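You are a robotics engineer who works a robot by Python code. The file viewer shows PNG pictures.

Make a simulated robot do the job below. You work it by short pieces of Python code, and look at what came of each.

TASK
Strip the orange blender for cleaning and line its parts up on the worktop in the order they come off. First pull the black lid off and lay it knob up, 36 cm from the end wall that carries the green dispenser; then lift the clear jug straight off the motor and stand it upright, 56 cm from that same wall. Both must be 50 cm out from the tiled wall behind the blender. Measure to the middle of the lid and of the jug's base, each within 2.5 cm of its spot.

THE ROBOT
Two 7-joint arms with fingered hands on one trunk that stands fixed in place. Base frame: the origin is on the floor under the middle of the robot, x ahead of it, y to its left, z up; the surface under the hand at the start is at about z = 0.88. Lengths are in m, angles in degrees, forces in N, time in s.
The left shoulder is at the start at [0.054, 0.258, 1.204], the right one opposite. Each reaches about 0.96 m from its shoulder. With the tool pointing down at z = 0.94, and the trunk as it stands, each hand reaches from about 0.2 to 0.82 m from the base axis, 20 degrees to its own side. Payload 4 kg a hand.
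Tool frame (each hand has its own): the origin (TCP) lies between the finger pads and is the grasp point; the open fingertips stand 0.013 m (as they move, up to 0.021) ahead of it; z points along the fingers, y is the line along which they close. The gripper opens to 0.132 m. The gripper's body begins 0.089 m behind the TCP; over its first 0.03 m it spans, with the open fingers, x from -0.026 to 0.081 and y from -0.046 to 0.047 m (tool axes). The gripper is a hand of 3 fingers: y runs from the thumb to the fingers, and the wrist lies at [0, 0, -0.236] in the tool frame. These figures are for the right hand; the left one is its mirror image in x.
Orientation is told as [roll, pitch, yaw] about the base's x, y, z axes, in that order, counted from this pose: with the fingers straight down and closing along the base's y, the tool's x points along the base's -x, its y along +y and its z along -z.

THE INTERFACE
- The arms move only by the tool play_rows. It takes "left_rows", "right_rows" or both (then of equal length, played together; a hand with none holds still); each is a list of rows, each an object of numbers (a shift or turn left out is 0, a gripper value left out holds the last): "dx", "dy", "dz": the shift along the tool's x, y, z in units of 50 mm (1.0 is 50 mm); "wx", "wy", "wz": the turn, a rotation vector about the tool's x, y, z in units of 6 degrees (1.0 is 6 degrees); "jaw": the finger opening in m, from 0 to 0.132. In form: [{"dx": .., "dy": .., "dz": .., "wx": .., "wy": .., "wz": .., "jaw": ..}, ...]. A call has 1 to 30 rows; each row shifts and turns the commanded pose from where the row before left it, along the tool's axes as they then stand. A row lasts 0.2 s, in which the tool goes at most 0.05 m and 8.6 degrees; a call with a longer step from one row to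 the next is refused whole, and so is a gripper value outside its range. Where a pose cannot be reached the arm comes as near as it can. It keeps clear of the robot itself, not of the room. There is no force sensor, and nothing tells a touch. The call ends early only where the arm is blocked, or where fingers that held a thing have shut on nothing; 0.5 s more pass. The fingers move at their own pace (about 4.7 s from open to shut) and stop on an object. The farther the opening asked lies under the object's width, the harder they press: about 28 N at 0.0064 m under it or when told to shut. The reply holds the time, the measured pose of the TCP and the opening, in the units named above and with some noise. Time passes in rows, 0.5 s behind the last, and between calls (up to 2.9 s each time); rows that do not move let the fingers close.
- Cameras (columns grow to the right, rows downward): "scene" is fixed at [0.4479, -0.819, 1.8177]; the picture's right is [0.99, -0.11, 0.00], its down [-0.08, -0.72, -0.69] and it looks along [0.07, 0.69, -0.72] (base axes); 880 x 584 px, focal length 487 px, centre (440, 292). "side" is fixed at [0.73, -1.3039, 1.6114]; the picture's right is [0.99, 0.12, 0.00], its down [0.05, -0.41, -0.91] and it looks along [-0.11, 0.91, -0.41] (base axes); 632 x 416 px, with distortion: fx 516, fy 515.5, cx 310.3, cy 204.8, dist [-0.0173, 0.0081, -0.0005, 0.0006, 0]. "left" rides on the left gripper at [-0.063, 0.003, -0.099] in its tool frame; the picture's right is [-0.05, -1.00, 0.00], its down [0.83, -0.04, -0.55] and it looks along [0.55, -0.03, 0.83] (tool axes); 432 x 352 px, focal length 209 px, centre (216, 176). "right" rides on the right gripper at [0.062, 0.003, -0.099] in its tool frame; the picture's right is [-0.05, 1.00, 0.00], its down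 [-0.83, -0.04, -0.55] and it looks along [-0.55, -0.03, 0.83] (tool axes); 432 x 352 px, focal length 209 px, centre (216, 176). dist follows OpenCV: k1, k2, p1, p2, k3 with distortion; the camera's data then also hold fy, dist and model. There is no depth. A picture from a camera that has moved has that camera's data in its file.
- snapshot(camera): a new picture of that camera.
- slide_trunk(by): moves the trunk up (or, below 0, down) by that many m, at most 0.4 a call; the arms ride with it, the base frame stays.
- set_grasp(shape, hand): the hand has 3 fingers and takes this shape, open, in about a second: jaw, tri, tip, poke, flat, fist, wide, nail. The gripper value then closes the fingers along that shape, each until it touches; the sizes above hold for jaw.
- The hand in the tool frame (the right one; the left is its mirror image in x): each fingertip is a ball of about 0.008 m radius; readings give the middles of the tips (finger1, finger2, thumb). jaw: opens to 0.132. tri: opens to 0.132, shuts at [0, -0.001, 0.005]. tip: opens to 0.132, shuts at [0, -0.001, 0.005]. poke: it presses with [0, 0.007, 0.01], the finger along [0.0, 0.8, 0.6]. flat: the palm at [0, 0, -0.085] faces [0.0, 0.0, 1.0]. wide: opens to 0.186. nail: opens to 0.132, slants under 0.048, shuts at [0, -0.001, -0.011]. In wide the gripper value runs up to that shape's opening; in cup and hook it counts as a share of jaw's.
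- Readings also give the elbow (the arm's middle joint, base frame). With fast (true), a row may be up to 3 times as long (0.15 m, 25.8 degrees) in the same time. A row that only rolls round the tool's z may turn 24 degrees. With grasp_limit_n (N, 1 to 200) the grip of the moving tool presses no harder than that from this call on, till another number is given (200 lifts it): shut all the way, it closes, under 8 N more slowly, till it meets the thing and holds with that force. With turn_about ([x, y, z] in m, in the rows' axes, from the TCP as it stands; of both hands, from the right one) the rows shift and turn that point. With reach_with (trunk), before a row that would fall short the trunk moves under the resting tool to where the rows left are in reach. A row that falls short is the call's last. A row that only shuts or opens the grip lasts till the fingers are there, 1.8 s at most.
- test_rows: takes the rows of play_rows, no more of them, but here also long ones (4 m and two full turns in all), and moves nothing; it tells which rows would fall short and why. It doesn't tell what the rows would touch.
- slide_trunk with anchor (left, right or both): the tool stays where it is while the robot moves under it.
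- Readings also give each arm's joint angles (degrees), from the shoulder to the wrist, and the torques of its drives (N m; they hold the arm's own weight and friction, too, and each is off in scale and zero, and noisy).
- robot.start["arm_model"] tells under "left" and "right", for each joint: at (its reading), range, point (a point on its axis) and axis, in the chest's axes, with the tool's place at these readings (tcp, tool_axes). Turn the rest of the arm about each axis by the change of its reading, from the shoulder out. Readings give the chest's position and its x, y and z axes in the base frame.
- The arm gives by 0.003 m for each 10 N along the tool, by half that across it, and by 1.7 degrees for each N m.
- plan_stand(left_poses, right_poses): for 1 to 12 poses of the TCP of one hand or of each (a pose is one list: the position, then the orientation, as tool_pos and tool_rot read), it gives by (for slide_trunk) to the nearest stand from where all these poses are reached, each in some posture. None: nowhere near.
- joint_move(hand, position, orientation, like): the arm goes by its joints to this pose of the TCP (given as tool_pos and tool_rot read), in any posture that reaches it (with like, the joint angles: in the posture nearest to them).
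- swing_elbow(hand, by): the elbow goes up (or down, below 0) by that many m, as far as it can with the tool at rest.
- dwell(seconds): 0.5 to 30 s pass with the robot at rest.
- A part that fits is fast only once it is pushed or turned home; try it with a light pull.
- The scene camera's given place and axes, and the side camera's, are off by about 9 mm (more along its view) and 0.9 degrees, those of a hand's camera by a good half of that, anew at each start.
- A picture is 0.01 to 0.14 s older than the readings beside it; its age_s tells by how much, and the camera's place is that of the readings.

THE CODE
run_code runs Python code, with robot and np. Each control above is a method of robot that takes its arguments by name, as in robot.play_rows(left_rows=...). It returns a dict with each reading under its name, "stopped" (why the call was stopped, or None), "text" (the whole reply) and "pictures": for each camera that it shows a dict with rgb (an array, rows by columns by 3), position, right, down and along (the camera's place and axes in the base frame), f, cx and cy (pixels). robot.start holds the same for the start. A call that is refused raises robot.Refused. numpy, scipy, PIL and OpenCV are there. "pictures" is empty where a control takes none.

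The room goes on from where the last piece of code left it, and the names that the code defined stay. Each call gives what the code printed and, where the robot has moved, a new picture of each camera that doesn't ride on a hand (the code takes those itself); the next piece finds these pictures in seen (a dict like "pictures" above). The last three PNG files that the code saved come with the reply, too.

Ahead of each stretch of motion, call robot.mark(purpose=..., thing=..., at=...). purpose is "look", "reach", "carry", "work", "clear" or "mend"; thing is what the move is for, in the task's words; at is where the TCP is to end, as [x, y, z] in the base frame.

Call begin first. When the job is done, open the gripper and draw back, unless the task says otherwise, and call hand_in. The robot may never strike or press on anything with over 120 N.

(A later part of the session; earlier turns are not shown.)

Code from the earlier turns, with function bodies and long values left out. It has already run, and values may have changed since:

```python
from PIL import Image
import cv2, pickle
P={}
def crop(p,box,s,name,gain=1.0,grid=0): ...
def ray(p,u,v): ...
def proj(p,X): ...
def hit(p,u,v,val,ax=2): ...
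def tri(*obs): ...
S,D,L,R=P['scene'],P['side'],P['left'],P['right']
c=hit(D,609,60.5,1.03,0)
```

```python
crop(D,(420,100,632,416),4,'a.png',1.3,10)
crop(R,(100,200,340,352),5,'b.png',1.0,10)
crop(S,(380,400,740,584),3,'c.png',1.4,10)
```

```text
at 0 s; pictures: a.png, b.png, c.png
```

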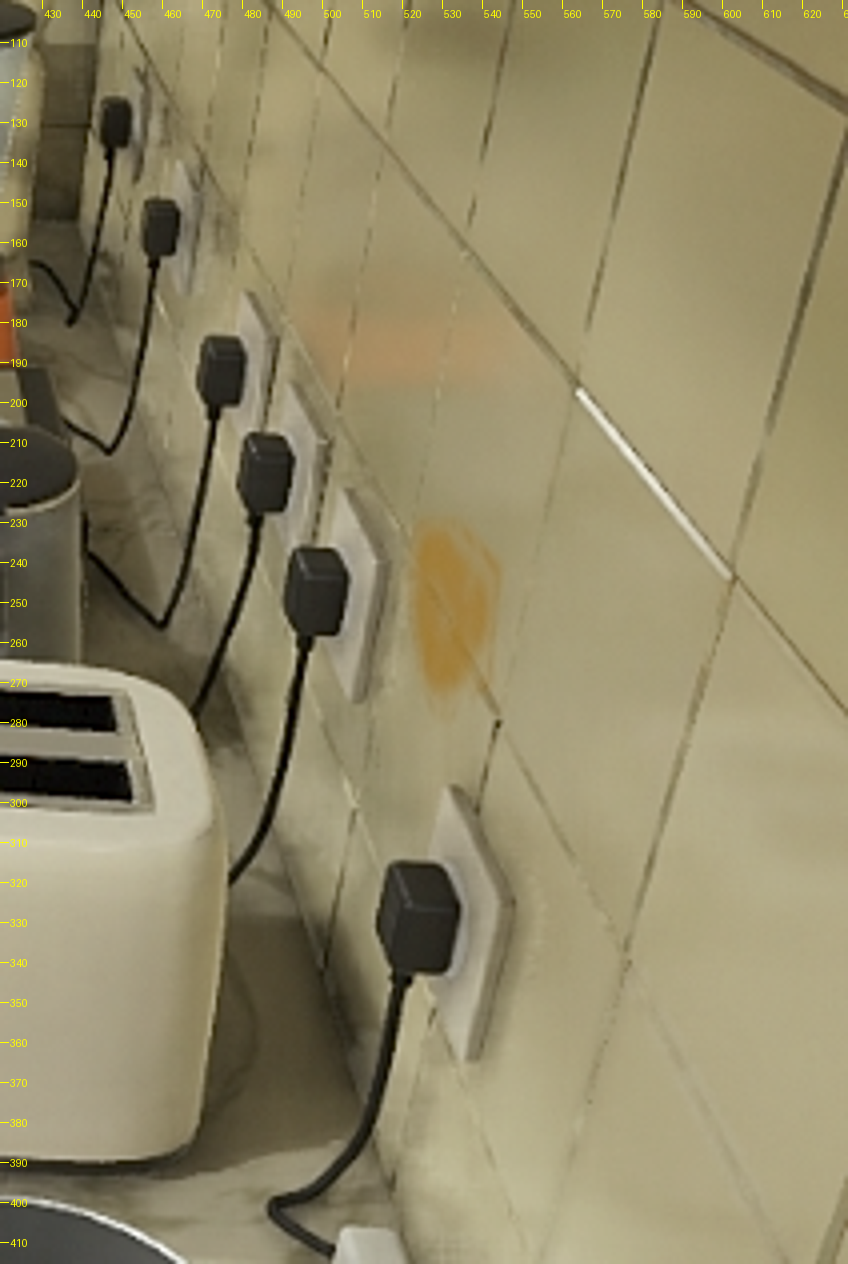

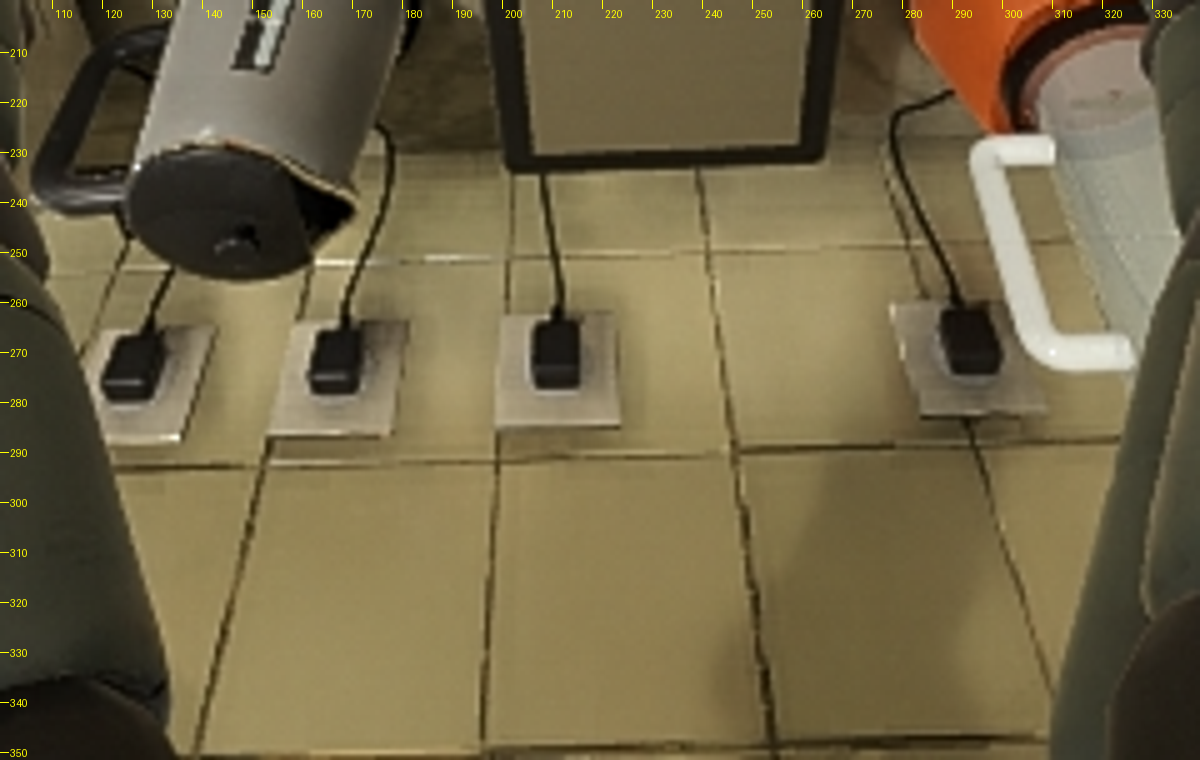

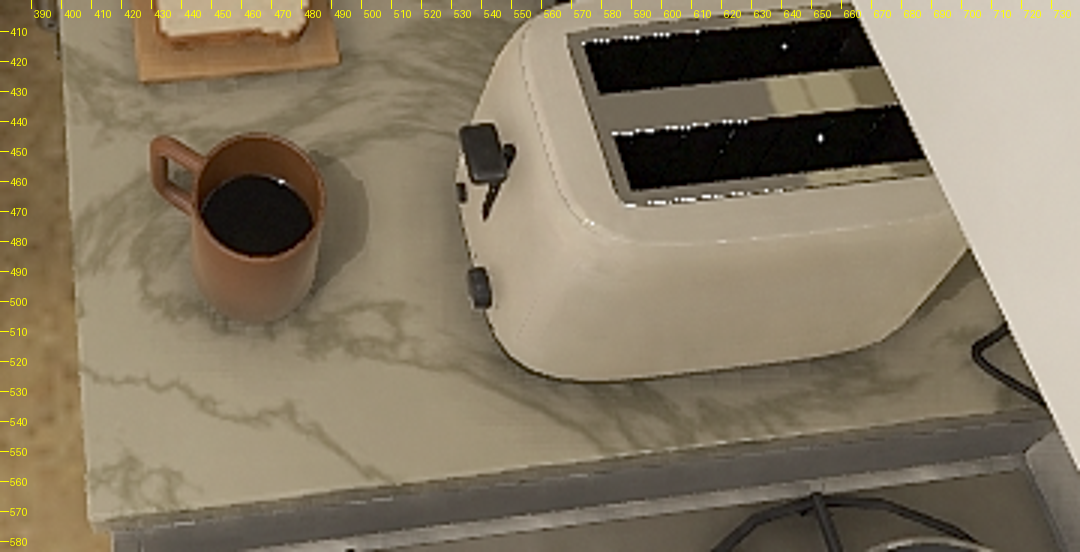

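```python
from scipy.optimize import least_squares
from scipy.spatial.transform import Rotation as Rot
R0=np.diag([-1.,1,-1])
def rpy2R(rpy): return Rot.from_euler('xyz',rpy,degrees=True).as_matrix()@R0
def R2rpy(M): return Rot.from_matrix(M@R0.T).as_euler('xyz',degrees=True)
st=robot.start
VIEW={'S':(S,'scene'),'D':(D,'side'),'L':(L,'left'),'R':(R,'right')}
OBS=[]; INIT=dict(xf=.42,zt=.88,xb=1.03,ye=.85,tx=.44,tz=.68,T=.15,Tz=.15,ys=.125,yr=-.58,ty=-.05,yaw=0.,bz=.68)
cnt=[0]
def add(cam,org,s,X,Y,spec,sig=0.6):
    u=org[0]+X/s; v=org[1]+Y/s
    if isinstance(spec,str): spec=(spec+'_x',spec+'_y',spec+'_z')
    OBS.append((cam,u,v,spec,sig))
def E(i,j): return (None if i is None else f'tx+({i})*T','ye',0 if j=='f' else (None if j is None else f'tz+({j})*Tz'))
def B(i,j): return ('xb',None if i is None else f'ty+({i})*T',None if j is None else f'bz+({j})*Tz')
FE=('xf',None,'zt'); SE=(None,'ys','zt'); BW=('xb',None,'zt'); EW=(None,'ye','zt')
def tip(h,k): return tuple(np.array(st[h+'_tool_pos'])+rpy2R(st[h+'_tool_rot'])@np.array(st[h+'_fingertips'][k]))
def many(cam,org,s,lst):
    for it in lst: add(cam,org,s,*it)
many('S',(280,0),6,[(413,828,'k1'),(432,957,'k2'),(239,836,'k3'),(263,966,'k4'),(629,463,E(0,3)),(652,719,E(0,2)),(605,166,E(0,4)),(1184,143,E(2,4)),(537,910,tip('right',2),1.),(572,661,tip('right',1),1.),(290,438,tip('left',2),1.),(635,886,('xf','ye','zt')),(910,868,EW,1)])
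many('D',(150,0),6,[(692,785,'k1'),(696,897,'k2'),(554,779,'k3'),(561,892,'k4'),(417,775,'k5'),(425,887,'k6'),(282,770,'k7'),(291,881,'k8'),(162,877,'k10'),(921,761,E(0,2)),(921,548,E(0,3)),(920,320,E(0,4)),(918,81,E(0,5)),(1150,85,E(1,5)),(721,955,E(-1,1)),(520,946,E(-2,1)),(322,938,E(-3,1)),(283,534,E(-3,3)),(541,411,tip('right',2),1.),(598,350,tip('right',0),1.),(645,351,tip('right',1),1.),(897,903,('xf','ye','zt'))])
many('L',(0,0),5,[(303,337,'k1',1),(408,314,'k2',1),(466,523,'k4'),(512,692,'k6'),(551,833,'k8'),(582,955,'k10'),(438,755,'k5'),(488,908,'k7'),(676,97,E(None,'f')),(695,242,E(-1,'f')),(711,383,E(-2,'f')),(727,465,E(None,'f')),(673,245,E(-1,-4)),(629,252,E(-1,-3)),(568,262,E(-1,-2)),(486,274,E(-1,-1)),(657,412,E(-2,-3)),(601,443,E(-2,-2)),(533,479,E(-2,-1)),(700,38,FE,1),(1080,60,FE,1),(165,170,E(None,2)),(115,30,E(None,2))])
many('S',(300,170),4,[(227,98,E(-1,0)),(245,217,E(-1,-1)),(261,325,E(-1,-2)),(276,425,E(-1,-3)),(290,512,E(-1,-4)),(295,548,E(-1,'f')),(75,106,E(-2,0)),(98,229,E(-2,-1)),(122,335,E(-2,-2)),(143,433,E(-2,-3)),(163,522,E(-2,-4)),(171,557,E(-2,'f')),(350,50,FE),(373,446,('xf','ys','zt')),(405,1060,FE),(600,428,SE),(760,417,SE),(468,621,'b1'),(694,603,'b2'),(772,1001,'b3'),(505,1026,'b4')])
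many('D',(180,200),5,[(299,91,E(-2,-1)),(309,233,E(-2,-2)),(318,366,E(-2,-3)),(141,82,E(-3,-1)),(478,20,FE),(258,520,FE),(74,950,('xf','yr','zt')),(515,117,SE),(860,133,SE),(473,237,'b1'),(719,252,'b2'),(665,549,'b3'),(430,543,'mug',1)])
many('R',(190,0),5,[(862,0,E(None,'f')),(805,240,E(None,'f')),(846,92,E(-1,'f')),(877,89,E(-1,-4)),(971,76,E(-1,-3)),(1093,59,E(-1,-2)),(0,357,FE),(347,349,('xf','ys','zt')),(760,327,FE),(1200,306,FE),(317,830,SE),(38,473,'b1'),(58,708,'b2')])
many('R',(0,40),5,[(494,295,'b4'),(568,529,'b3'),(170,199,FE),(600,181,FE),(198,471,'mug',1)])
many('R',(100,200),5,[(430,153,BW),(930,136,BW),(511,258,B(0,2)),(708,251,B(1,2)),(908,246,B(2,2)),(267,465,B(-1,3)),(498,460,B(0,3)),(735,453,B(1,3)),(977,445,B(2,3)),(483,750,B(0,4)),(771,745,B(1,4)),(971,340,'p1'),(557,352,'p2'),(338,360,'p3'),(133,367,'p4'),(234,250,'kk',1),(1050,352,'ht',1),(987,153,'hb',1)])
many('D',(420,100),4,[(78,220,('xb','ye','zt')),(325,968,BW,1),(290,875,BW,1),(165,480,BW,1),(275,10,B(None,4)),(466,251,B(None,4)),(577,388,B(None,4)),(733,578,B(None,4)),(499,720,B(None,3)),(628,955,B(None,3)),(160,227,'p1'),(222,371,'p2'),(267,473,'p3'),(316,591,'p4')])
many('D',(280,40),5,[(851,100,('xb','ye',None)),(800,272,E(None,3)),(790,457,E(None,2)),(668,818,'kk'),(634,405,'ht',1),(616,598,'hb',1),(634,279,'knob')])
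many('S',(480,90),8,[(562,490,'ht',1),(495,805,'hb',1),(498,165,'knob')])
many('S',(300,0),2,[(601,593,'kk',1)])
many('S',(380,400),3,[(260,196,'mug',1),(88,522,('xf','yr','zt'),1)])
def corr(p,c):
    A=np.array([p['right'],p['down'],p['along']]).T
    U,_,Vt=np.linalg.svd(A); A=U@Vt
    A2=A@Rot.from_rotvec(c[3:6]).as_matrix()
    q=dict(p); q['position']=np.array(p['position'])+A@c[:3]; q['right'],q['down'],q['along']=A2.T
    return q
def BA(verbose=True,thr=1.5):
    init=dict(INIT); grp={}
    for cam,u,v,spec,sig in OBS:
        if isinstance(spec[0],str) and spec[0].endswith('_x'): grp.setdefault(spec[0][:-2],[]).append((VIEW[cam][0],u,v,spec))
    for k,o in grp.items():
        if o[0][3][2]=='zt': X=hit(*o[0][:3],.88); init.update({k+'_x':X[0],k+'_y':X[1]})
        else:
            X=tri(*[a[:3] for a in o])[0]; init.update({k+'_x':X[0],k+'_y':X[1],k+'_z':X[2]})
    names=list(init); cams=['scene','side','left','right']; hv=[k for k in VIEW if VIEW[k][1] in('left','right')]
    comp=[[compile(e,'','eval') if isinstance(e,str) else e for e in o[3]] for o in OBS]
    n=len(names)
    def unpack(x):
        val=dict(zip(names,x)); C={c:x[n+6*i:n+6*i+6] for i,c in enumerate(cams)}
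        H={c:x[n+24+6*i:n+30+6*i] for i,c in enumerate(hv)}
        return val,C,H,{k:corr(p,C[c]+H.get(k,0)) for k,(p,c) in VIEW.items()}
    def res(x,full=False):
        val,C,H,Q=unpack(x); Y=Rot.from_euler('z',val['yaw']).as_matrix(); out=[]
        for (cam,u,v,spec,sig),cp in zip(OBS,comp):
            X=np.array([np.nan if e is None else (e if isinstance(e,(int,float)) else eval(e,{},val)) for e in cp],float)
            YY=np.eye(3) if all(isinstance(e,float) for e in spec) else Y
            if np.isnan(X).any():
                k=int(np.where(np.isnan(X))[0][0]); X[k]=0; a=YY@X; e=YY[:,k]; o,d=ray(Q[cam],u,v)
                nrm=np.cross(a-o,e); nrm/=np.linalg.norm(nrm)
                r=(nrm@d)/(d@Q[cam]['along'])*Q[cam]['f']/np.hypot(nrm@Q[cam]['right'],nrm@Q[cam]['down'])
                out.append(np.array([r,0])/sig)
            else: out.append((proj(Q[cam],YY@X)-[u,v])/sig)
        if full: return out
        for c in cams:
            k=1 if c in('scene','side') else .55
            out.append(C[c]/(k*np.array([.005,.005,.008,.009,.009,.009])))
        for c in hv: out.append(H[c]/np.array([.001]*3+[.002]*3))
        out.append([val['yaw']/.03,(val['zt']-.88)/.005])
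        return np.concatenate(out)
    s=least_squares(res,np.r_[[init[k] for k in names],np.zeros(24+6*len(hv))],loss='soft_l1',f_scale=2,x_scale=.01)
    val,C,H,Q=unpack(s.x); sd=dict(zip(names,np.sqrt(np.diag(np.linalg.pinv(s.jac.T@s.jac)))))
    if verbose:
        print({k:(round(val[k],4),round(sd[k],4)) for k in names if k in INIT or k.split('_')[0] in('knob','ht','hb')})
        for c in cams: print(c,C[c][:3],np.degrees(C[c][3:]))
        for o,r in zip(OBS,res(s.x,True)):
            if np.abs(r).max()>thr: print(o[0],round(o[1]),round(o[2]),o[3],r.round(1))
    return val,C,Q
val,C,Q=BA()
```

```text
{'xf': (np.float64(0.4272), np.float64(0.0012)), 'zt': (np.float64(0.8793), np.float64(0.0016)), 'xb': (np.float64(1.0362), np.float64(0.002)), 'ye': (np.float64(0.8389), np.float64(0.0044)), 'tx': (np.float64(0.4485), np.float64(0.0015)), 'tz': (np.float64(0.6802), np.float64(0.0016)), 'T': (np.float64(0.1529), np.float64(0.0005)), 'Tz': (np.float64(0.1528), np.float64(0.0003)), 'ys': (np.float64(0.1289), np.float64(0.003)), 'yr': (np.float64(-0.5878), np.float64(0.0033)), 'ty': (np.float64(-0.0659), np.float64(0.0028)), 'yaw': (np.float64(-0.0061), np.float64(0.0025)), 'bz': (np.float64(0.68), np.float64(0.002)), 'ht_x': (np.float64(0.8422), np.float64(0.0026)), 'ht_y': (np.float64(0.2276), np.float64(0.0041)), 'ht_z': (np.float64(1.1938), np.float64(0.0026)), 'hb_x': (np.float64(0.8418), np.float64(0.0028)), 'hb_y': (np.float64(0.2381), np.float64(0.0045)), 'hb_z': (np.float64(1.0683), np.float64(0.0032)), 'knob_x': (np.float64(0.843), np.float64(0.0024)), 'knob_y': (np.float64(0.3388), np.float64(0.0077)), 'knob_z': (np.float64(1.2436), np.float64(0.0032))}
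scene [ 0.0051 -0.0038 -0.0083] [-0.3846  0.1056  0.3045]
side [-0.0025 -0.0014  0.0015] [-0.6491  0.1848  0.1366]
left [-0.0151  0.0115 -0.0117] [0.0594 0.3139 0.2829]
right [-0.0005  0.0013 -0.0055] [ 0.119   0.2735 -0.02  ]
S 370 152 (np.float64(0.41606979835159535), np.float64(-0.06320006091056785), np.float64(1.3903)) [-0.  -1.8]
L 145 93 (None, 'ye', 0) [1.5 0. ]
L 114 52 ('tx+(-1)*T', 'ye', 'tz+(-2)*Tz') [1.7 0.3]
L 97 55 ('tx+(-1)*T', 'ye', 'tz+(-1)*Tz') [3.9 0.4]
L 107 96 ('tx+(-2)*T', 'ye', 'tz+(-1)*Tz') [ 2.9 -1.5]
L 216 12 ('xf', None, 'zt') [1.9 0. ]
L 33 34 (None, 'ye', 'tz+(2)*Tz') [68.7  0. ]
L 23 6 (None, 'ye', 'tz+(2)*Tz') [72.9  0. ]
R 359 18 ('tx+(-1)*T', 'ye', 0) [-1.5 -0.1]
R 190 71 ('xf', None, 'zt') [-2.3  0. ]
D 577 339 ('xb', None, 'bz+(3)*Tz') [1.5 0. ]
at 0 s; pictures: none, as the robot has not moved
```

```python
OBS[:]=[o for o in OBS if not(o[0]=='L' and o[3]==E(None,2))]
import builtins
_r=builtins.round
def round(x,n=None): return _r(float(x),n)
val,C,Q=BA()
```

```text
{'xf': (0.427, 0.0011), 'zt': (0.8786, 0.0016), 'xb': (1.0368, 0.0019), 'ye': (0.8461, 0.0041), 'tx': (0.4482, 0.0015), 'tz': (0.6794, 0.0016), 'T': (0.1532, 0.0005), 'Tz': (0.1532, 0.0003), 'ys': (0.1323, 0.0028), 'yr': (-0.5856, 0.0031), 'ty': (-0.0635, 0.0027), 'yaw': (-0.0056, 0.0024), 'bz': (0.6779, 0.002), 'ht_x': (0.8425, 0.0026), 'ht_y': (0.2302, 0.004), 'ht_z': (1.1939, 0.0026), 'hb_x': (0.8421, 0.0027), 'hb_y': (0.241, 0.0044), 'hb_z': (1.0683, 0.0032), 'knob_x': (0.8432, 0.0024), 'knob_y': (0.341, 0.0077), 'knob_z': (1.2441, 0.0032)}
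scene [ 0.0053 -0.0028 -0.0063] [-0.2523  0.0841  0.276 ]
side [-0.0021 -0.0009  0.0027] [-0.5837  0.1884  0.1059]
left [-0.0017  0.0045  0.0016] [ 0.0162 -0.4667 -0.0447]
right [ 0.001   0.0011 -0.0057] [0.1304 0.3979 0.0069]
S 370 152 (np.float64(0.41606979835159535), np.float64(-0.06320006091056785), np.float64(1.3903)) [ 0.  -1.5]
R 362 0 (None, 'ye', 0) [1.6 0. ]
R 190 71 ('xf', None, 'zt') [-2.2  0. ]
at 0 s; pictures: none, as the robot has not moved
```

```python
from PIL import ImageDraw
def circ(c,r,z,n=90):
    t=np.linspace(0,2*np.pi,n); return np.c_[c[0]+r*np.cos(t),c[1]+r*np.sin(t),np.full(n,z)]
def overlay(p,box,s,name,curves,gain=1.4):
    crop(p,box,s,name,gain,10); im=Image.open(name); d=ImageDraw.Draw(im)
    for cv in curves:
        pts=[tuple((proj(p,X)-box[:2])*s) for X in cv]
        if len(pts)>1: d.line(pts,fill=(0,255,255),width=1)
        else: d.ellipse([pts[0][0]-3,pts[0][1]-3,pts[0][0]+3,pts[0][1]+3],outline=(255,0,0))
    im.save(name)
def fitc(pts,x0,fix=None):
    def res(x):
        c=x[:2] if fix is None else fix
        out=[]
        for p,u,v in pts:
            cv=np.array([proj(p,X) for X in circ(c,x[2],x[3],60)])
            out.append(cv2.pointPolygonTest((cv*100).astype(np.float32),(u*100,v*100),True)/100)
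        return out
    s=least_squares(res,x0,diff_step=1e-3); return s.x,np.round(s.fun,1)
s_=lambda X,Y:(Q['S'],480+X/8,90+Y/8); d_=lambda X,Y:(Q['D'],280+X/5,40+Y/5); r_=lambda X,Y:(Q['R'],216+X/5,120+Y/5)
print('lid',fitc([s_(270,225),s_(715,255),s_(500,365),s_(350,325),s_(650,335),s_(400,136),s_(630,165),d_(517,317),d_(746,324),d_(630,352),d_(580,291),d_(690,295)],[.843,.341,.07,1.22]))
print('collar bottom',fitc([s_(226,790),s_(290,880),s_(420,911),s_(540,880),s_(582,810),d_(510,635),d_(600,673),d_(703,640),r_(423,490),r_(460,430),r_(545,397)],[.843,.341,.06,1.01]))
cB=np.array([.8435,.341])
cs=[circ(cB,.069,1.221),circ(cB,.017,1.244),circ(cB,.063,1.012),circ(cB,.063,1.025),circ(cB,.052,1.012)]
overlay(Q['S'],(480,90,600,240),7,'a.png',cs,1.6)
overlay(Q['D'],(360,80,450,200),8,'b.png',cs)
overlay(Q['R'],(260,160,380,300),7,'c.png',cs,1.1)
```

```text
lid (array([0.8439, 0.3278, 0.0727, 1.2217]), array([ 0.6,  0.7, -1.2, -0.3,  0.1, -0.9, -0.7,  0.6,  0.3, -1.1, -0.3,
       -0.6]))
collar bottom (array([0.8455, 0.3332, 0.0643, 1.0036]), array([ 0. , -0.4, -0.3,  0.2, -0.1,  0.2,  0.3, -0. ,  0. ,  0.2, -0.1]))
at 0 s; pictures: a.png, b.png, c.png
```

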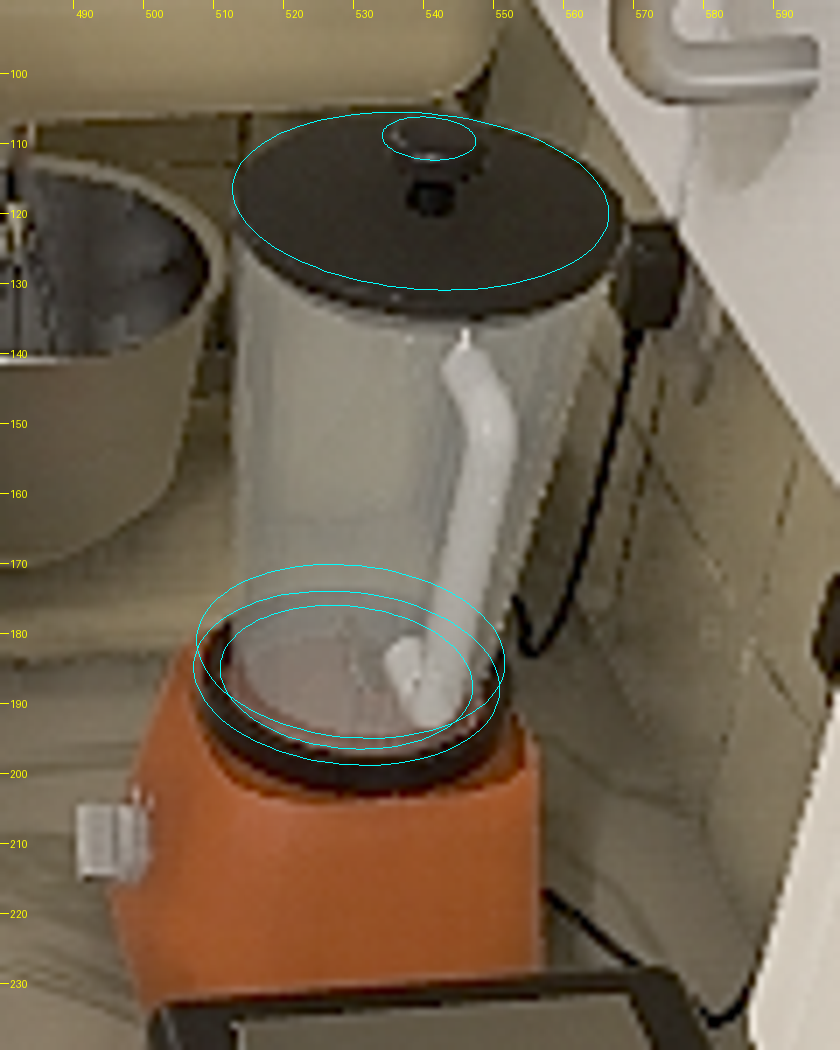

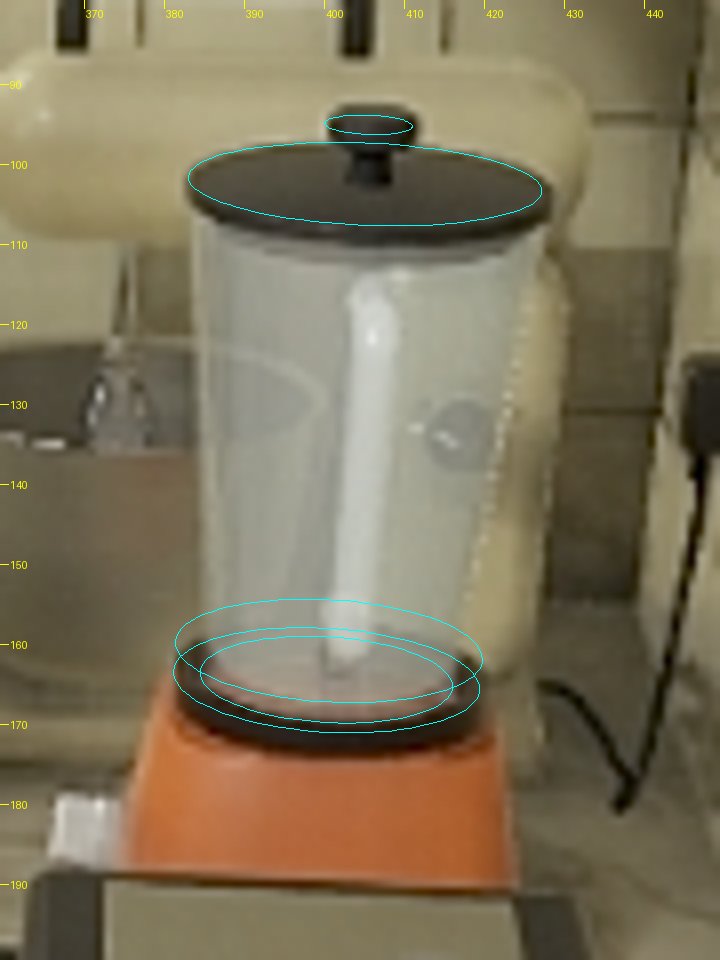

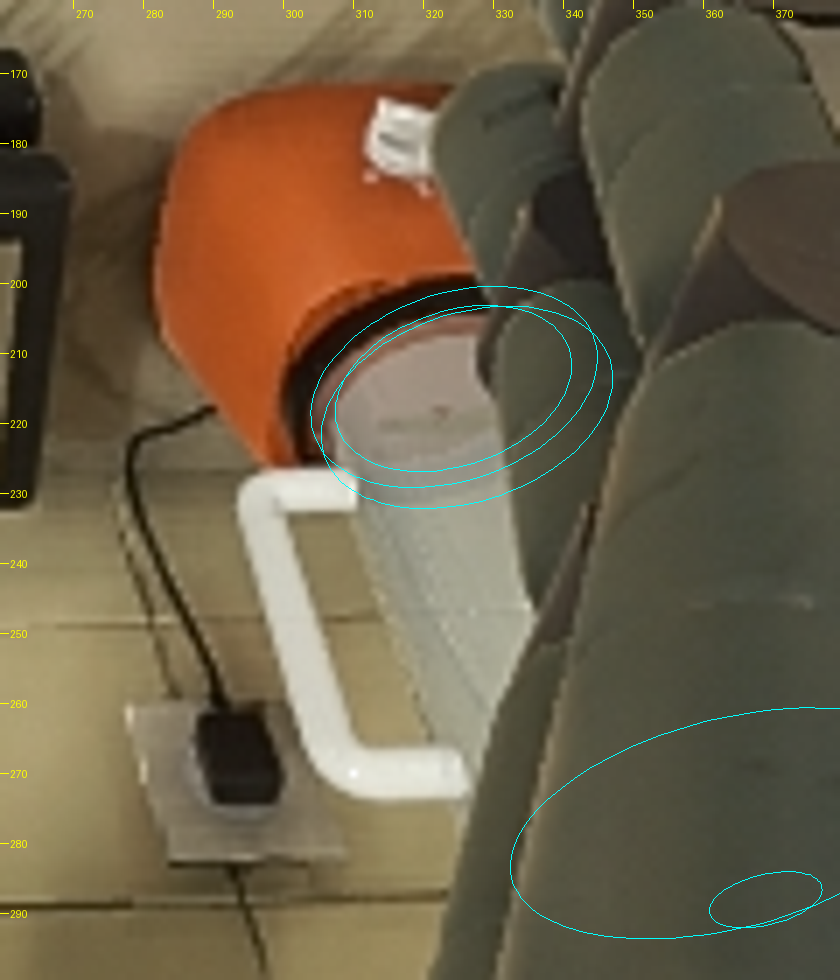

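```python
c=hit(Q['D'],609,60.5,1.034,0); print('cupboard near back bottom',c)
f=hit(Q['D'],353.5,54,c[1],1); print('front bottom',f)
print(hit(Q['S'],507,0,f[0],0),hit(Q['S'],600,160,f[0],0))
print('mixer base corner',hit(Q['S'],455,186,.879),hit(Q['D'],347,174,.879),'mixer nose',tri((Q['S'],462,91),(Q['D'],358,98)))
print('dispenser',tri((Q['S'],430,105),(Q['D'],335,111)))
print('grill handle',tri((Q['S'],492,254),(Q['D'],350,201),(Q['R'],249,174)),tri((Q['S'],501,233),(Q['D'],364,188),(Q['R'],270,182)))
print('dial',tri((Q['S'],491,210),(Q['D'],366,184),(Q['R'],316,180)))
# finger joints in the tool frame
Rr=rpy2R(st['right_tool_rot']); pr=np.array(st['right_tool_pos'])
for nm,u,v,x in [('th dip',73,184,.010),('th pip',64,229,.011),('f dip',368.5,152.5,.022),('f pip',393.5,197,.023)]:
    o,d=ray(Q['R'],u,v); o=Rr.T@(o-pr); d=Rr.T@d; print(nm,o+d*(x-o[0])/d[0])
last=dict(st)
def pose(r=None,h='left'):
    r=r or last; return np.array(r[h+'_tool_pos']),rpy2R(r[h+'_tool_rot'])
def rows_from(p,M,poses):
    rows=[]
    for it in poses:
        q,N=it[:2]; d=M.T@(q-p)/.05; w=np.degrees(Rot.from_matrix(M.T@N).as_rotvec())/6
        r=dict(zip(['dx','dy','dz','wx','wy','wz'],map(float,np.r_[d,w])))
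        if len(it)>2 and it[2] is not None: r['jaw']=float(it[2])
        rows.append(r); p,M=q,N
    return rows
A_=lambda *a:np.array(a,float)
p,M=pose()
seq=[(A_(.76,.333,1.32),rpy2R([0,-50,0])),(A_(.845,.333,1.246),rpy2R([0,-50,0])),(A_(.845,.333,1.29),rpy2R([0,-50,0])),(A_(.6,.45,1.25),rpy2R([0,-50,0])),(A_(.539,.484,.92),rpy2R([0,-50,0])),(A_(.5,.48,1.0),rpy2R([0,-60,-10])),(A_(.73,.41,1.13),rpy2R([0,-90,-35])),(A_(.845,.333,1.13),rpy2R([0,-90,-35])),(A_(.845,.333,1.18),rpy2R([0,-90,-35])),(A_(.6,.3,1.16),rpy2R([0,-90,-35])),(A_(.539,.284,1.005),rpy2R([0,-90,-35])),(A_(.42,.37,1.03),rpy2R([0,-90,-35]))]
print(robot.test_rows(left_rows=rows_from(p,M,seq))['text'])
```

```text
cupboard near back bottom [ 1.034  -0.5806  1.5025]
front bottom [ 0.7041 -0.5806  1.5047]
[0.7041 0.2356 1.5274] [ 0.7041 -0.3221  1.5066]
mixer base corner [0.6577 0.5633 0.879 ] [0.6566 0.5779 0.879 ] mixer nose (array([0.6868, 0.6624, 1.1588]), [array([-0.2,  0.2]), array([ 0.2, -0.1])])
dispenser (array([0.5938, 0.7354, 1.0859]), [array([ 0.2, -0.2]), array([-0.2,  0.1])])
grill handle (array([0.6884, 0.0971, 0.9821]), [array([-0.4,  0. ]), array([ 0.8, -0.3]), array([-0.2, -0.4])]) (array([0.7226, 0.162 , 0.9937]), [array([-1. ,  0.6]), array([-1. ,  1.1]), array([0.8, 2.4])])
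dial (array([0.7329, 0.3122, 0.9558]), [array([1.3, 0.8]), array([ 0.5, -1.7]), array([-0.1, -2.1])])
th dip [ 0.01   -0.0679 -0.0209]
th pip [ 0.011  -0.0537 -0.0506]
f dip [ 0.022   0.0648 -0.0243]
f pip [ 0.023   0.0537 -0.0541]
every row is in reach
left fingertips at the last pose, as now bent (base frame): [[0.465, 0.428, 1.044], [0.465, 0.428, 1.02], [0.379, 0.306, 1.032]]
at 0 s; pictures: scene, side
```

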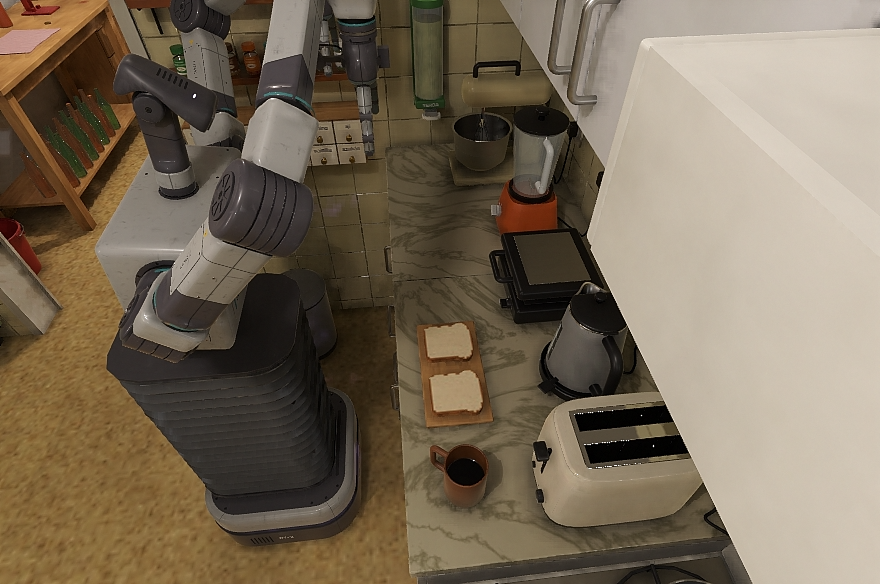

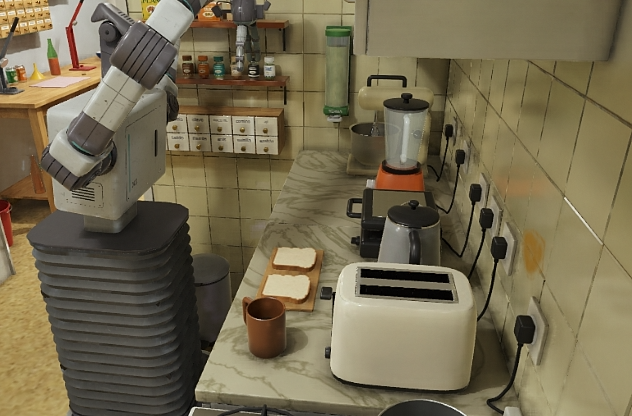

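```python
from scipy.spatial.transform import Slerp
from math import comb
cmd=[A_(.3271,.3658,1.3841),rpy2R([-0.1,0,0])]
def bez(Pts,t):
    n=len(Pts)-1; return sum(comb(n,i)*t**i*(1-t)**(n-i)*np.array(Pts[i],float) for i in range(n+1))
def ease(t,a=.3):
    v=1/(1-a)
    return v*t*t/(2*a) if t<a else (1-v*(1-t)**2/(2*a) if t>1-a else v*(t-a/2))
def path(ctrl,N,n,jaw=None,rw=(0,1),jw=(0,1),start=None,a=.3):
    p,M=start or cmd; Pts=[p]+list(ctrl)
    tt=np.linspace(0,1,400); X=np.array([bez(Pts,t) for t in tt]); s=np.r_[0,np.cumsum(np.linalg.norm(np.diff(X,axis=0),axis=1))]; s/=s[-1]
    sl=Slerp([0,1],Rot.from_matrix([M,N])); out=[]
    for i in range(1,n+1):
        e=min(1,ease(i/n,a)); f=lambda w:float(np.clip((e-w[0])/(w[1]-w[0]),0,1))
        out.append((bez(Pts,np.interp(e,s,tt)),sl(f(rw)).as_matrix(),None if jaw is None else (jaw if np.isscalar(jaw) else jaw[0]+(jaw[1]-jaw[0])*f(jw))))
    return out
def show(r):
    print('stopped',r['stopped'],'t',r['time_s'])
    for k in ['left_tool_pos','left_tool_rot','left_opening','left_fingertips','left_joint angles','left_joint torques','left_elbow','right_tool_pos','chest position']: print(' ',k,r[k])
    print('  cmd',cmd[0],R2rpy(cmd[1]))
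def play(poses,**kw):
    global last
    r=robot.play_rows(left_rows=rows_from(*cmd,poses),**kw); last=r
    cmd[:]=poses[-1][:2]
    if r['stopped']: print(r['text']); cmd[:]=pose(r)
    show(r); return r
SN={}
def snap(name,cam='left'):
    r=robot.snapshot(camera=cam); p=r['pictures'][cam]; SN[name]=(p,cam,r); Q[name]=corr(p,C[cam]); return Q[name]
RL=rpy2R([0,-50,0])
ps=path([(.55,.345,1.30),(.775,.333,1.287)],RL,16,jaw=.07,rw=(0,.85))
t=robot.test_rows(left_rows=rows_from(*cmd,ps))['text']; print(t)
if t.startswith('every row'):
    robot.mark(purpose='reach',thing='black lid',at=[.840,.333,1.25])
    play(ps); crop(snap('L1'),(0,0,432,352),3,'l.png',1.3,20)
```

```text
every row is in reach
left fingertips at the last pose, as now bent (base frame): [[0.785, 0.406, 1.295], [0.769, 0.406, 1.277], [0.777, 0.257, 1.286]]
stopped None t 4.3
  left_tool_pos [0.7732, 0.3319, 1.2895]
  left_tool_rot [0.3, -49.8, -0.3]
  left_opening 0.0693
  left_fingertips [[-0.0117, 0.0426, 0.0057], [0.0123, 0.0425, 0.0048], [-0.0003, -0.0441, 0.0041]]
  left_joint angles [-29.2, 140.6, 39.7, 70.0, -66.1, 46.8, -70.4]
  left_joint torques [17.87, 6.34, 8.0, -5.55, 0.5, -0.62, -0.08]
  left_elbow [0.238, 0.4558, 1.4111]
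  right_tool_pos [0.4159, 0.0115, 1.395]
  chest position [0.0184, 0.0023, 1.2089]
  cmd [0.775 0.333 1.287] [  0. -50.   0.]
at 4 s; pictures: scene, side, l.png
```

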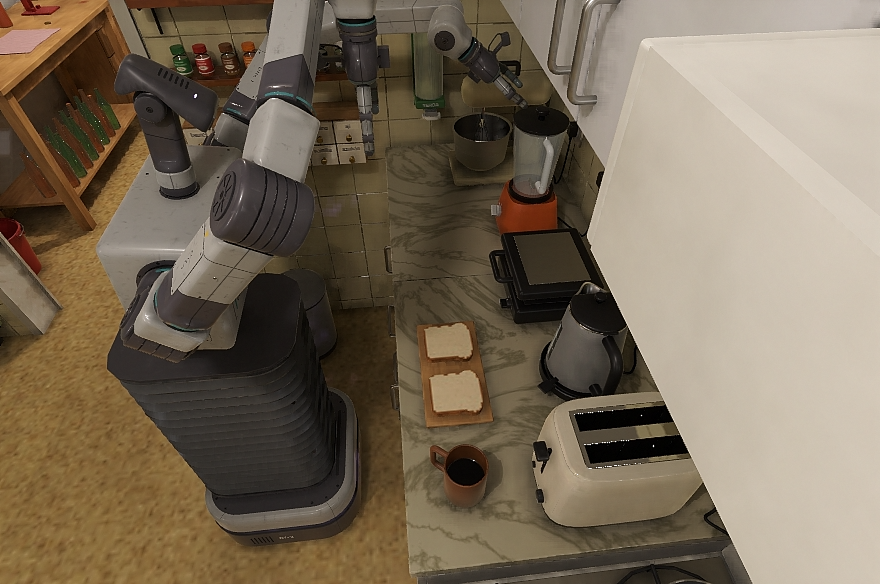

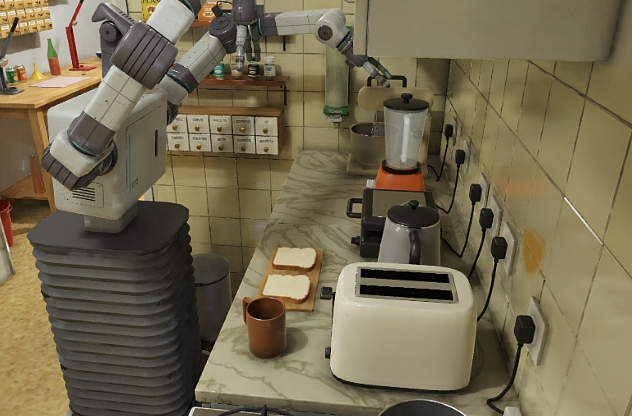

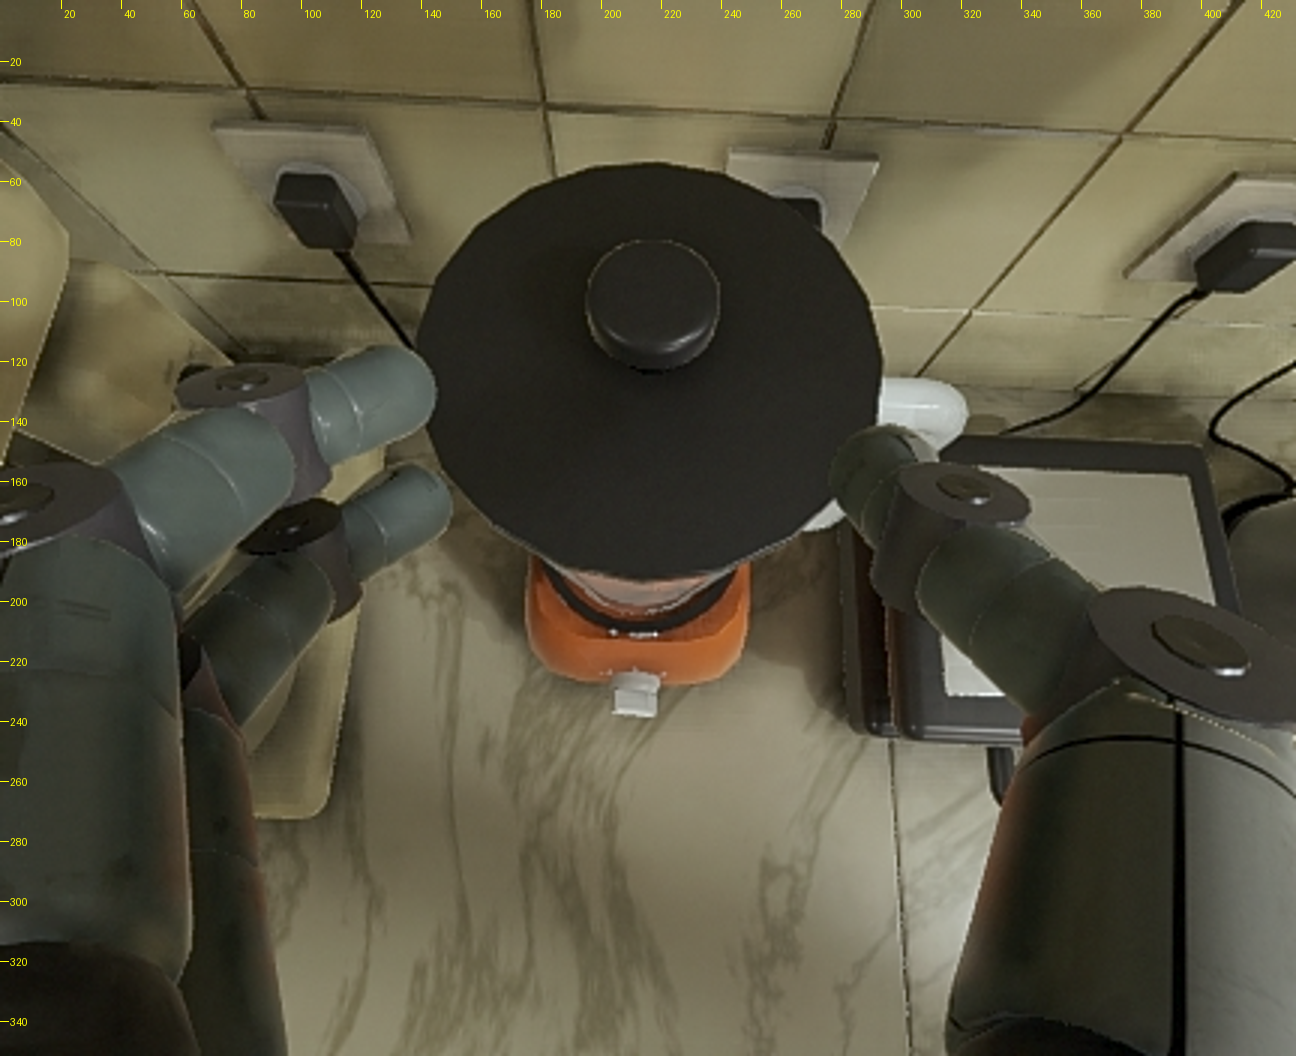

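```python
VIEW['L1']=(SN['L1'][0],'left')
many('L1',(0,0),3,[(247,92,B(4,3)),(543,105,B(3,3)),(836,119,B(2,3)),(1125,133,B(1,3)),(972,312,B(1,2)),(160,274,B(5,2)),(891,742,SE),(908,1040,SE),(936,410,'ht',1.5),(653,303,'knob',1)])
val,C,Q=BA()
l_=lambda X,Y:(Q['L1'],X/3,Y/3)
lidpts=[l_(655,162),l_(520,193),l_(440,275),l_(416,350),l_(455,490),l_(545,560),l_(650,580),l_(750,553),l_(882,360),l_(866,290),l_(790,204)]
print('lid',fitc(lidpts+[s_(270,225),s_(715,255),s_(400,136),s_(630,165),d_(517,317),d_(746,324),d_(580,291),d_(690,295)],[.843,.335,.072,1.222]))
cB=np.array([.8445,.333])
cs=[circ(cB,.0715,1.2235),circ(cB,.018,1.250),circ(cB,.018,1.243)]
def tips(r=None):
    p,M=pose(r); return [[p+M@np.array(t)] for t in (r or last)['left_fingertips']]
overlay(Q['L1'],(110,30,330,230),5,'l.png',cs+tips(),1.8)
overlay(corr(seen['side'],C['side']),(300,0,450,130),7,'b.png',cs+tips())
overlay(corr(seen['scene'],C['scene']),(420,0,590,150),6,'a.png',cs+tips(),1.6)
```

```text
{'xf': (0.4262, 0.0011), 'zt': (0.8785, 0.0015), 'xb': (1.0354, 0.0017), 'ye': (0.8458, 0.0037), 'tx': (0.4481, 0.0014), 'tz': (0.6791, 0.0015), 'T': (0.1532, 0.0005), 'Tz': (0.1531, 0.0003), 'ys': (0.1325, 0.0024), 'yr': (-0.5846, 0.0029), 'ty': (-0.0639, 0.0024), 'yaw': (-0.0041, 0.002), 'bz': (0.679, 0.0018), 'ht_x': (0.8419, 0.0019), 'ht_y': (0.2316, 0.0026), 'ht_z': (1.1926, 0.0019), 'hb_x': (0.8414, 0.0027), 'hb_y': (0.2407, 0.0042), 'hb_z': (1.0683, 0.0031), 'knob_x': (0.8414, 0.0016), 'knob_y': (0.3348, 0.0025), 'knob_z': (1.246, 0.0016)}
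scene [ 0.0058 -0.0038 -0.0045] [-0.2735  0.0283  0.2472]
side [-0.0011 -0.0023  0.0048] [-0.6191  0.1324  0.0707]
left [-0.001   0.0036  0.0057] [-0.0339 -0.6251  0.0671]
right [ 0.0014  0.0004 -0.0063] [ 0.1138  0.4227 -0.0441]
R 362 0 (None, 'ye', 0) [1.6 0. ]
R 190 71 ('xf', None, 'zt') [-2.2  0. ]
lid (array([0.8431, 0.3315, 0.0721, 1.223 ]), array([ 0.1, -0.2,  0.7,  0.7, -0.8, -1.2, -0.5,  1.9,  0.2, -0.8, -0.5,
        0.5,  0.4,  0.1,  0.2, -0.1,  0. ,  0.3,  0. ]))
at 4 s; pictures: l.png, b.png, a.png
```

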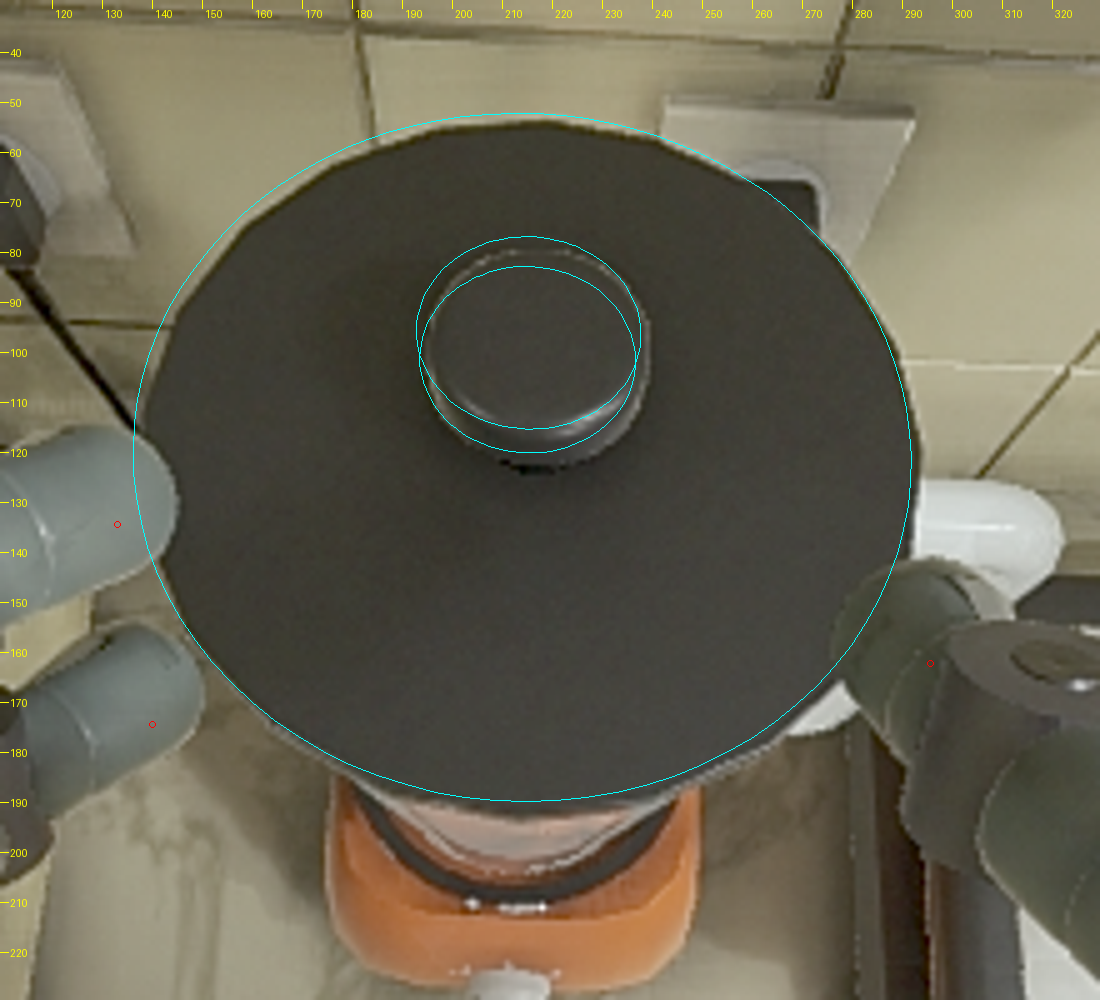

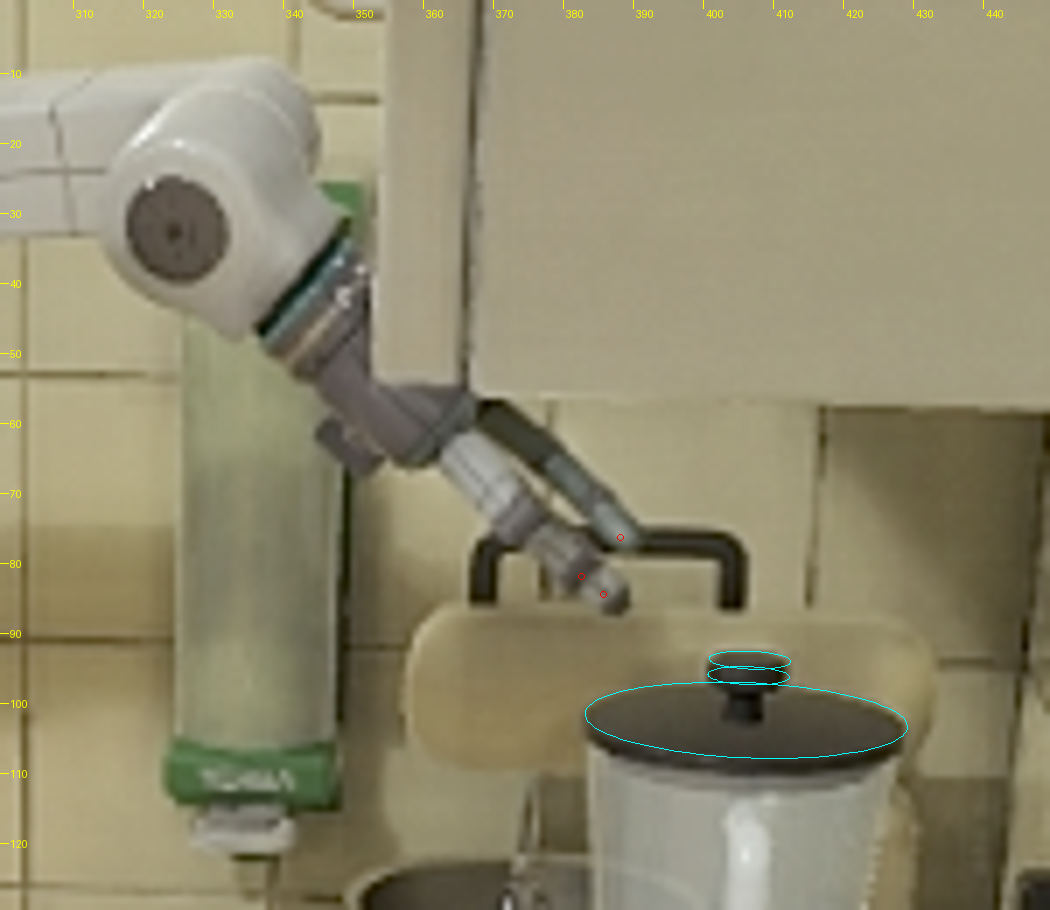

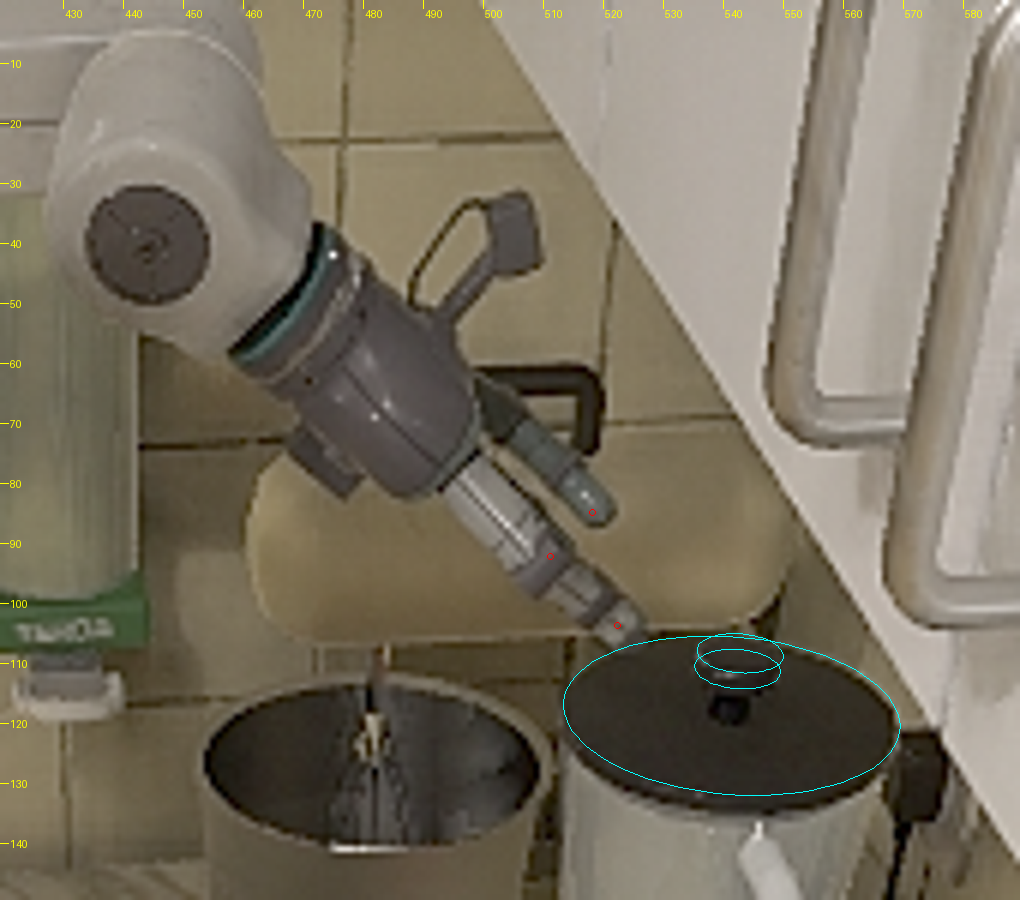

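```python
p,M=pose(SN['L1'][2]); print(p,SN['L1'][2]['left_tool_rot'],SN['L1'][2]['left_fingertips'])
tp=[tuple(p+M@A_(*t)) for t in [(-.012,.0427,.005),(.012,.0427,.005),(0,-.0438,.0042)]]
many('L1',(110,30),5,[(102,503,tp[0],1.5),(138,692,tp[1],1.5),(905,635,tp[2],1.5)])
many('S',(420,0),6,[(621,627,tp[2],.8),(596,507,tp[0],.8)])
many('D',(300,0),7,[(610,597,tp[2],.8),(623,533,tp[0],.8)])
val,C,Q=BA()
lidpts=[l_(655,162),l_(520,193),l_(440,275),l_(416,350),l_(882,360),l_(866,290),l_(790,204)]
print('lid',fitc(lidpts+[s_(270,225),s_(715,255),s_(400,136),s_(630,165),d_(517,317),d_(746,324),d_(580,291),d_(690,295)],[.843,.335,.072,1.222]))
cB=np.array([val['knob_x']-val['yaw']*val['knob_y'],val['knob_y']+val['yaw']*val['knob_x']]); print(cB)
cs=[circ(cB,.0715,1.222),circ(cB,.0715,1.216),circ(cB,.018,1.249),circ(cB,.018,1.242),circ(cB,.008,1.222)]
overlay(Q['L1'],(110,30,330,230),5,'l.png',cs+[[t] for t in tp],1.8)
overlay(corr(seen['side'],C['side']),(370,70,440,125),14,'b.png',cs+tips())
```

```text
Traceback (most recent call last):
  File "code13", line 2, in <module>
    p,M=pose(SN['L1'][2]); print(p,SN['L1'][2]['left_tool_rot'],SN['L1'][2]['left_fingertips'])
        ~~~~^^^^^^^^^^^^^
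  File "code10", line 15, in pose
    r=r or last; return np.array(r[h+'_tool_pos']),rpy2R(r[h+'_tool_rot'])
                                 ~^^^^^^^^^^^^^^^
KeyError: 'left_tool_pos'
at 4 s; pictures: none, as the robot has not moved
```

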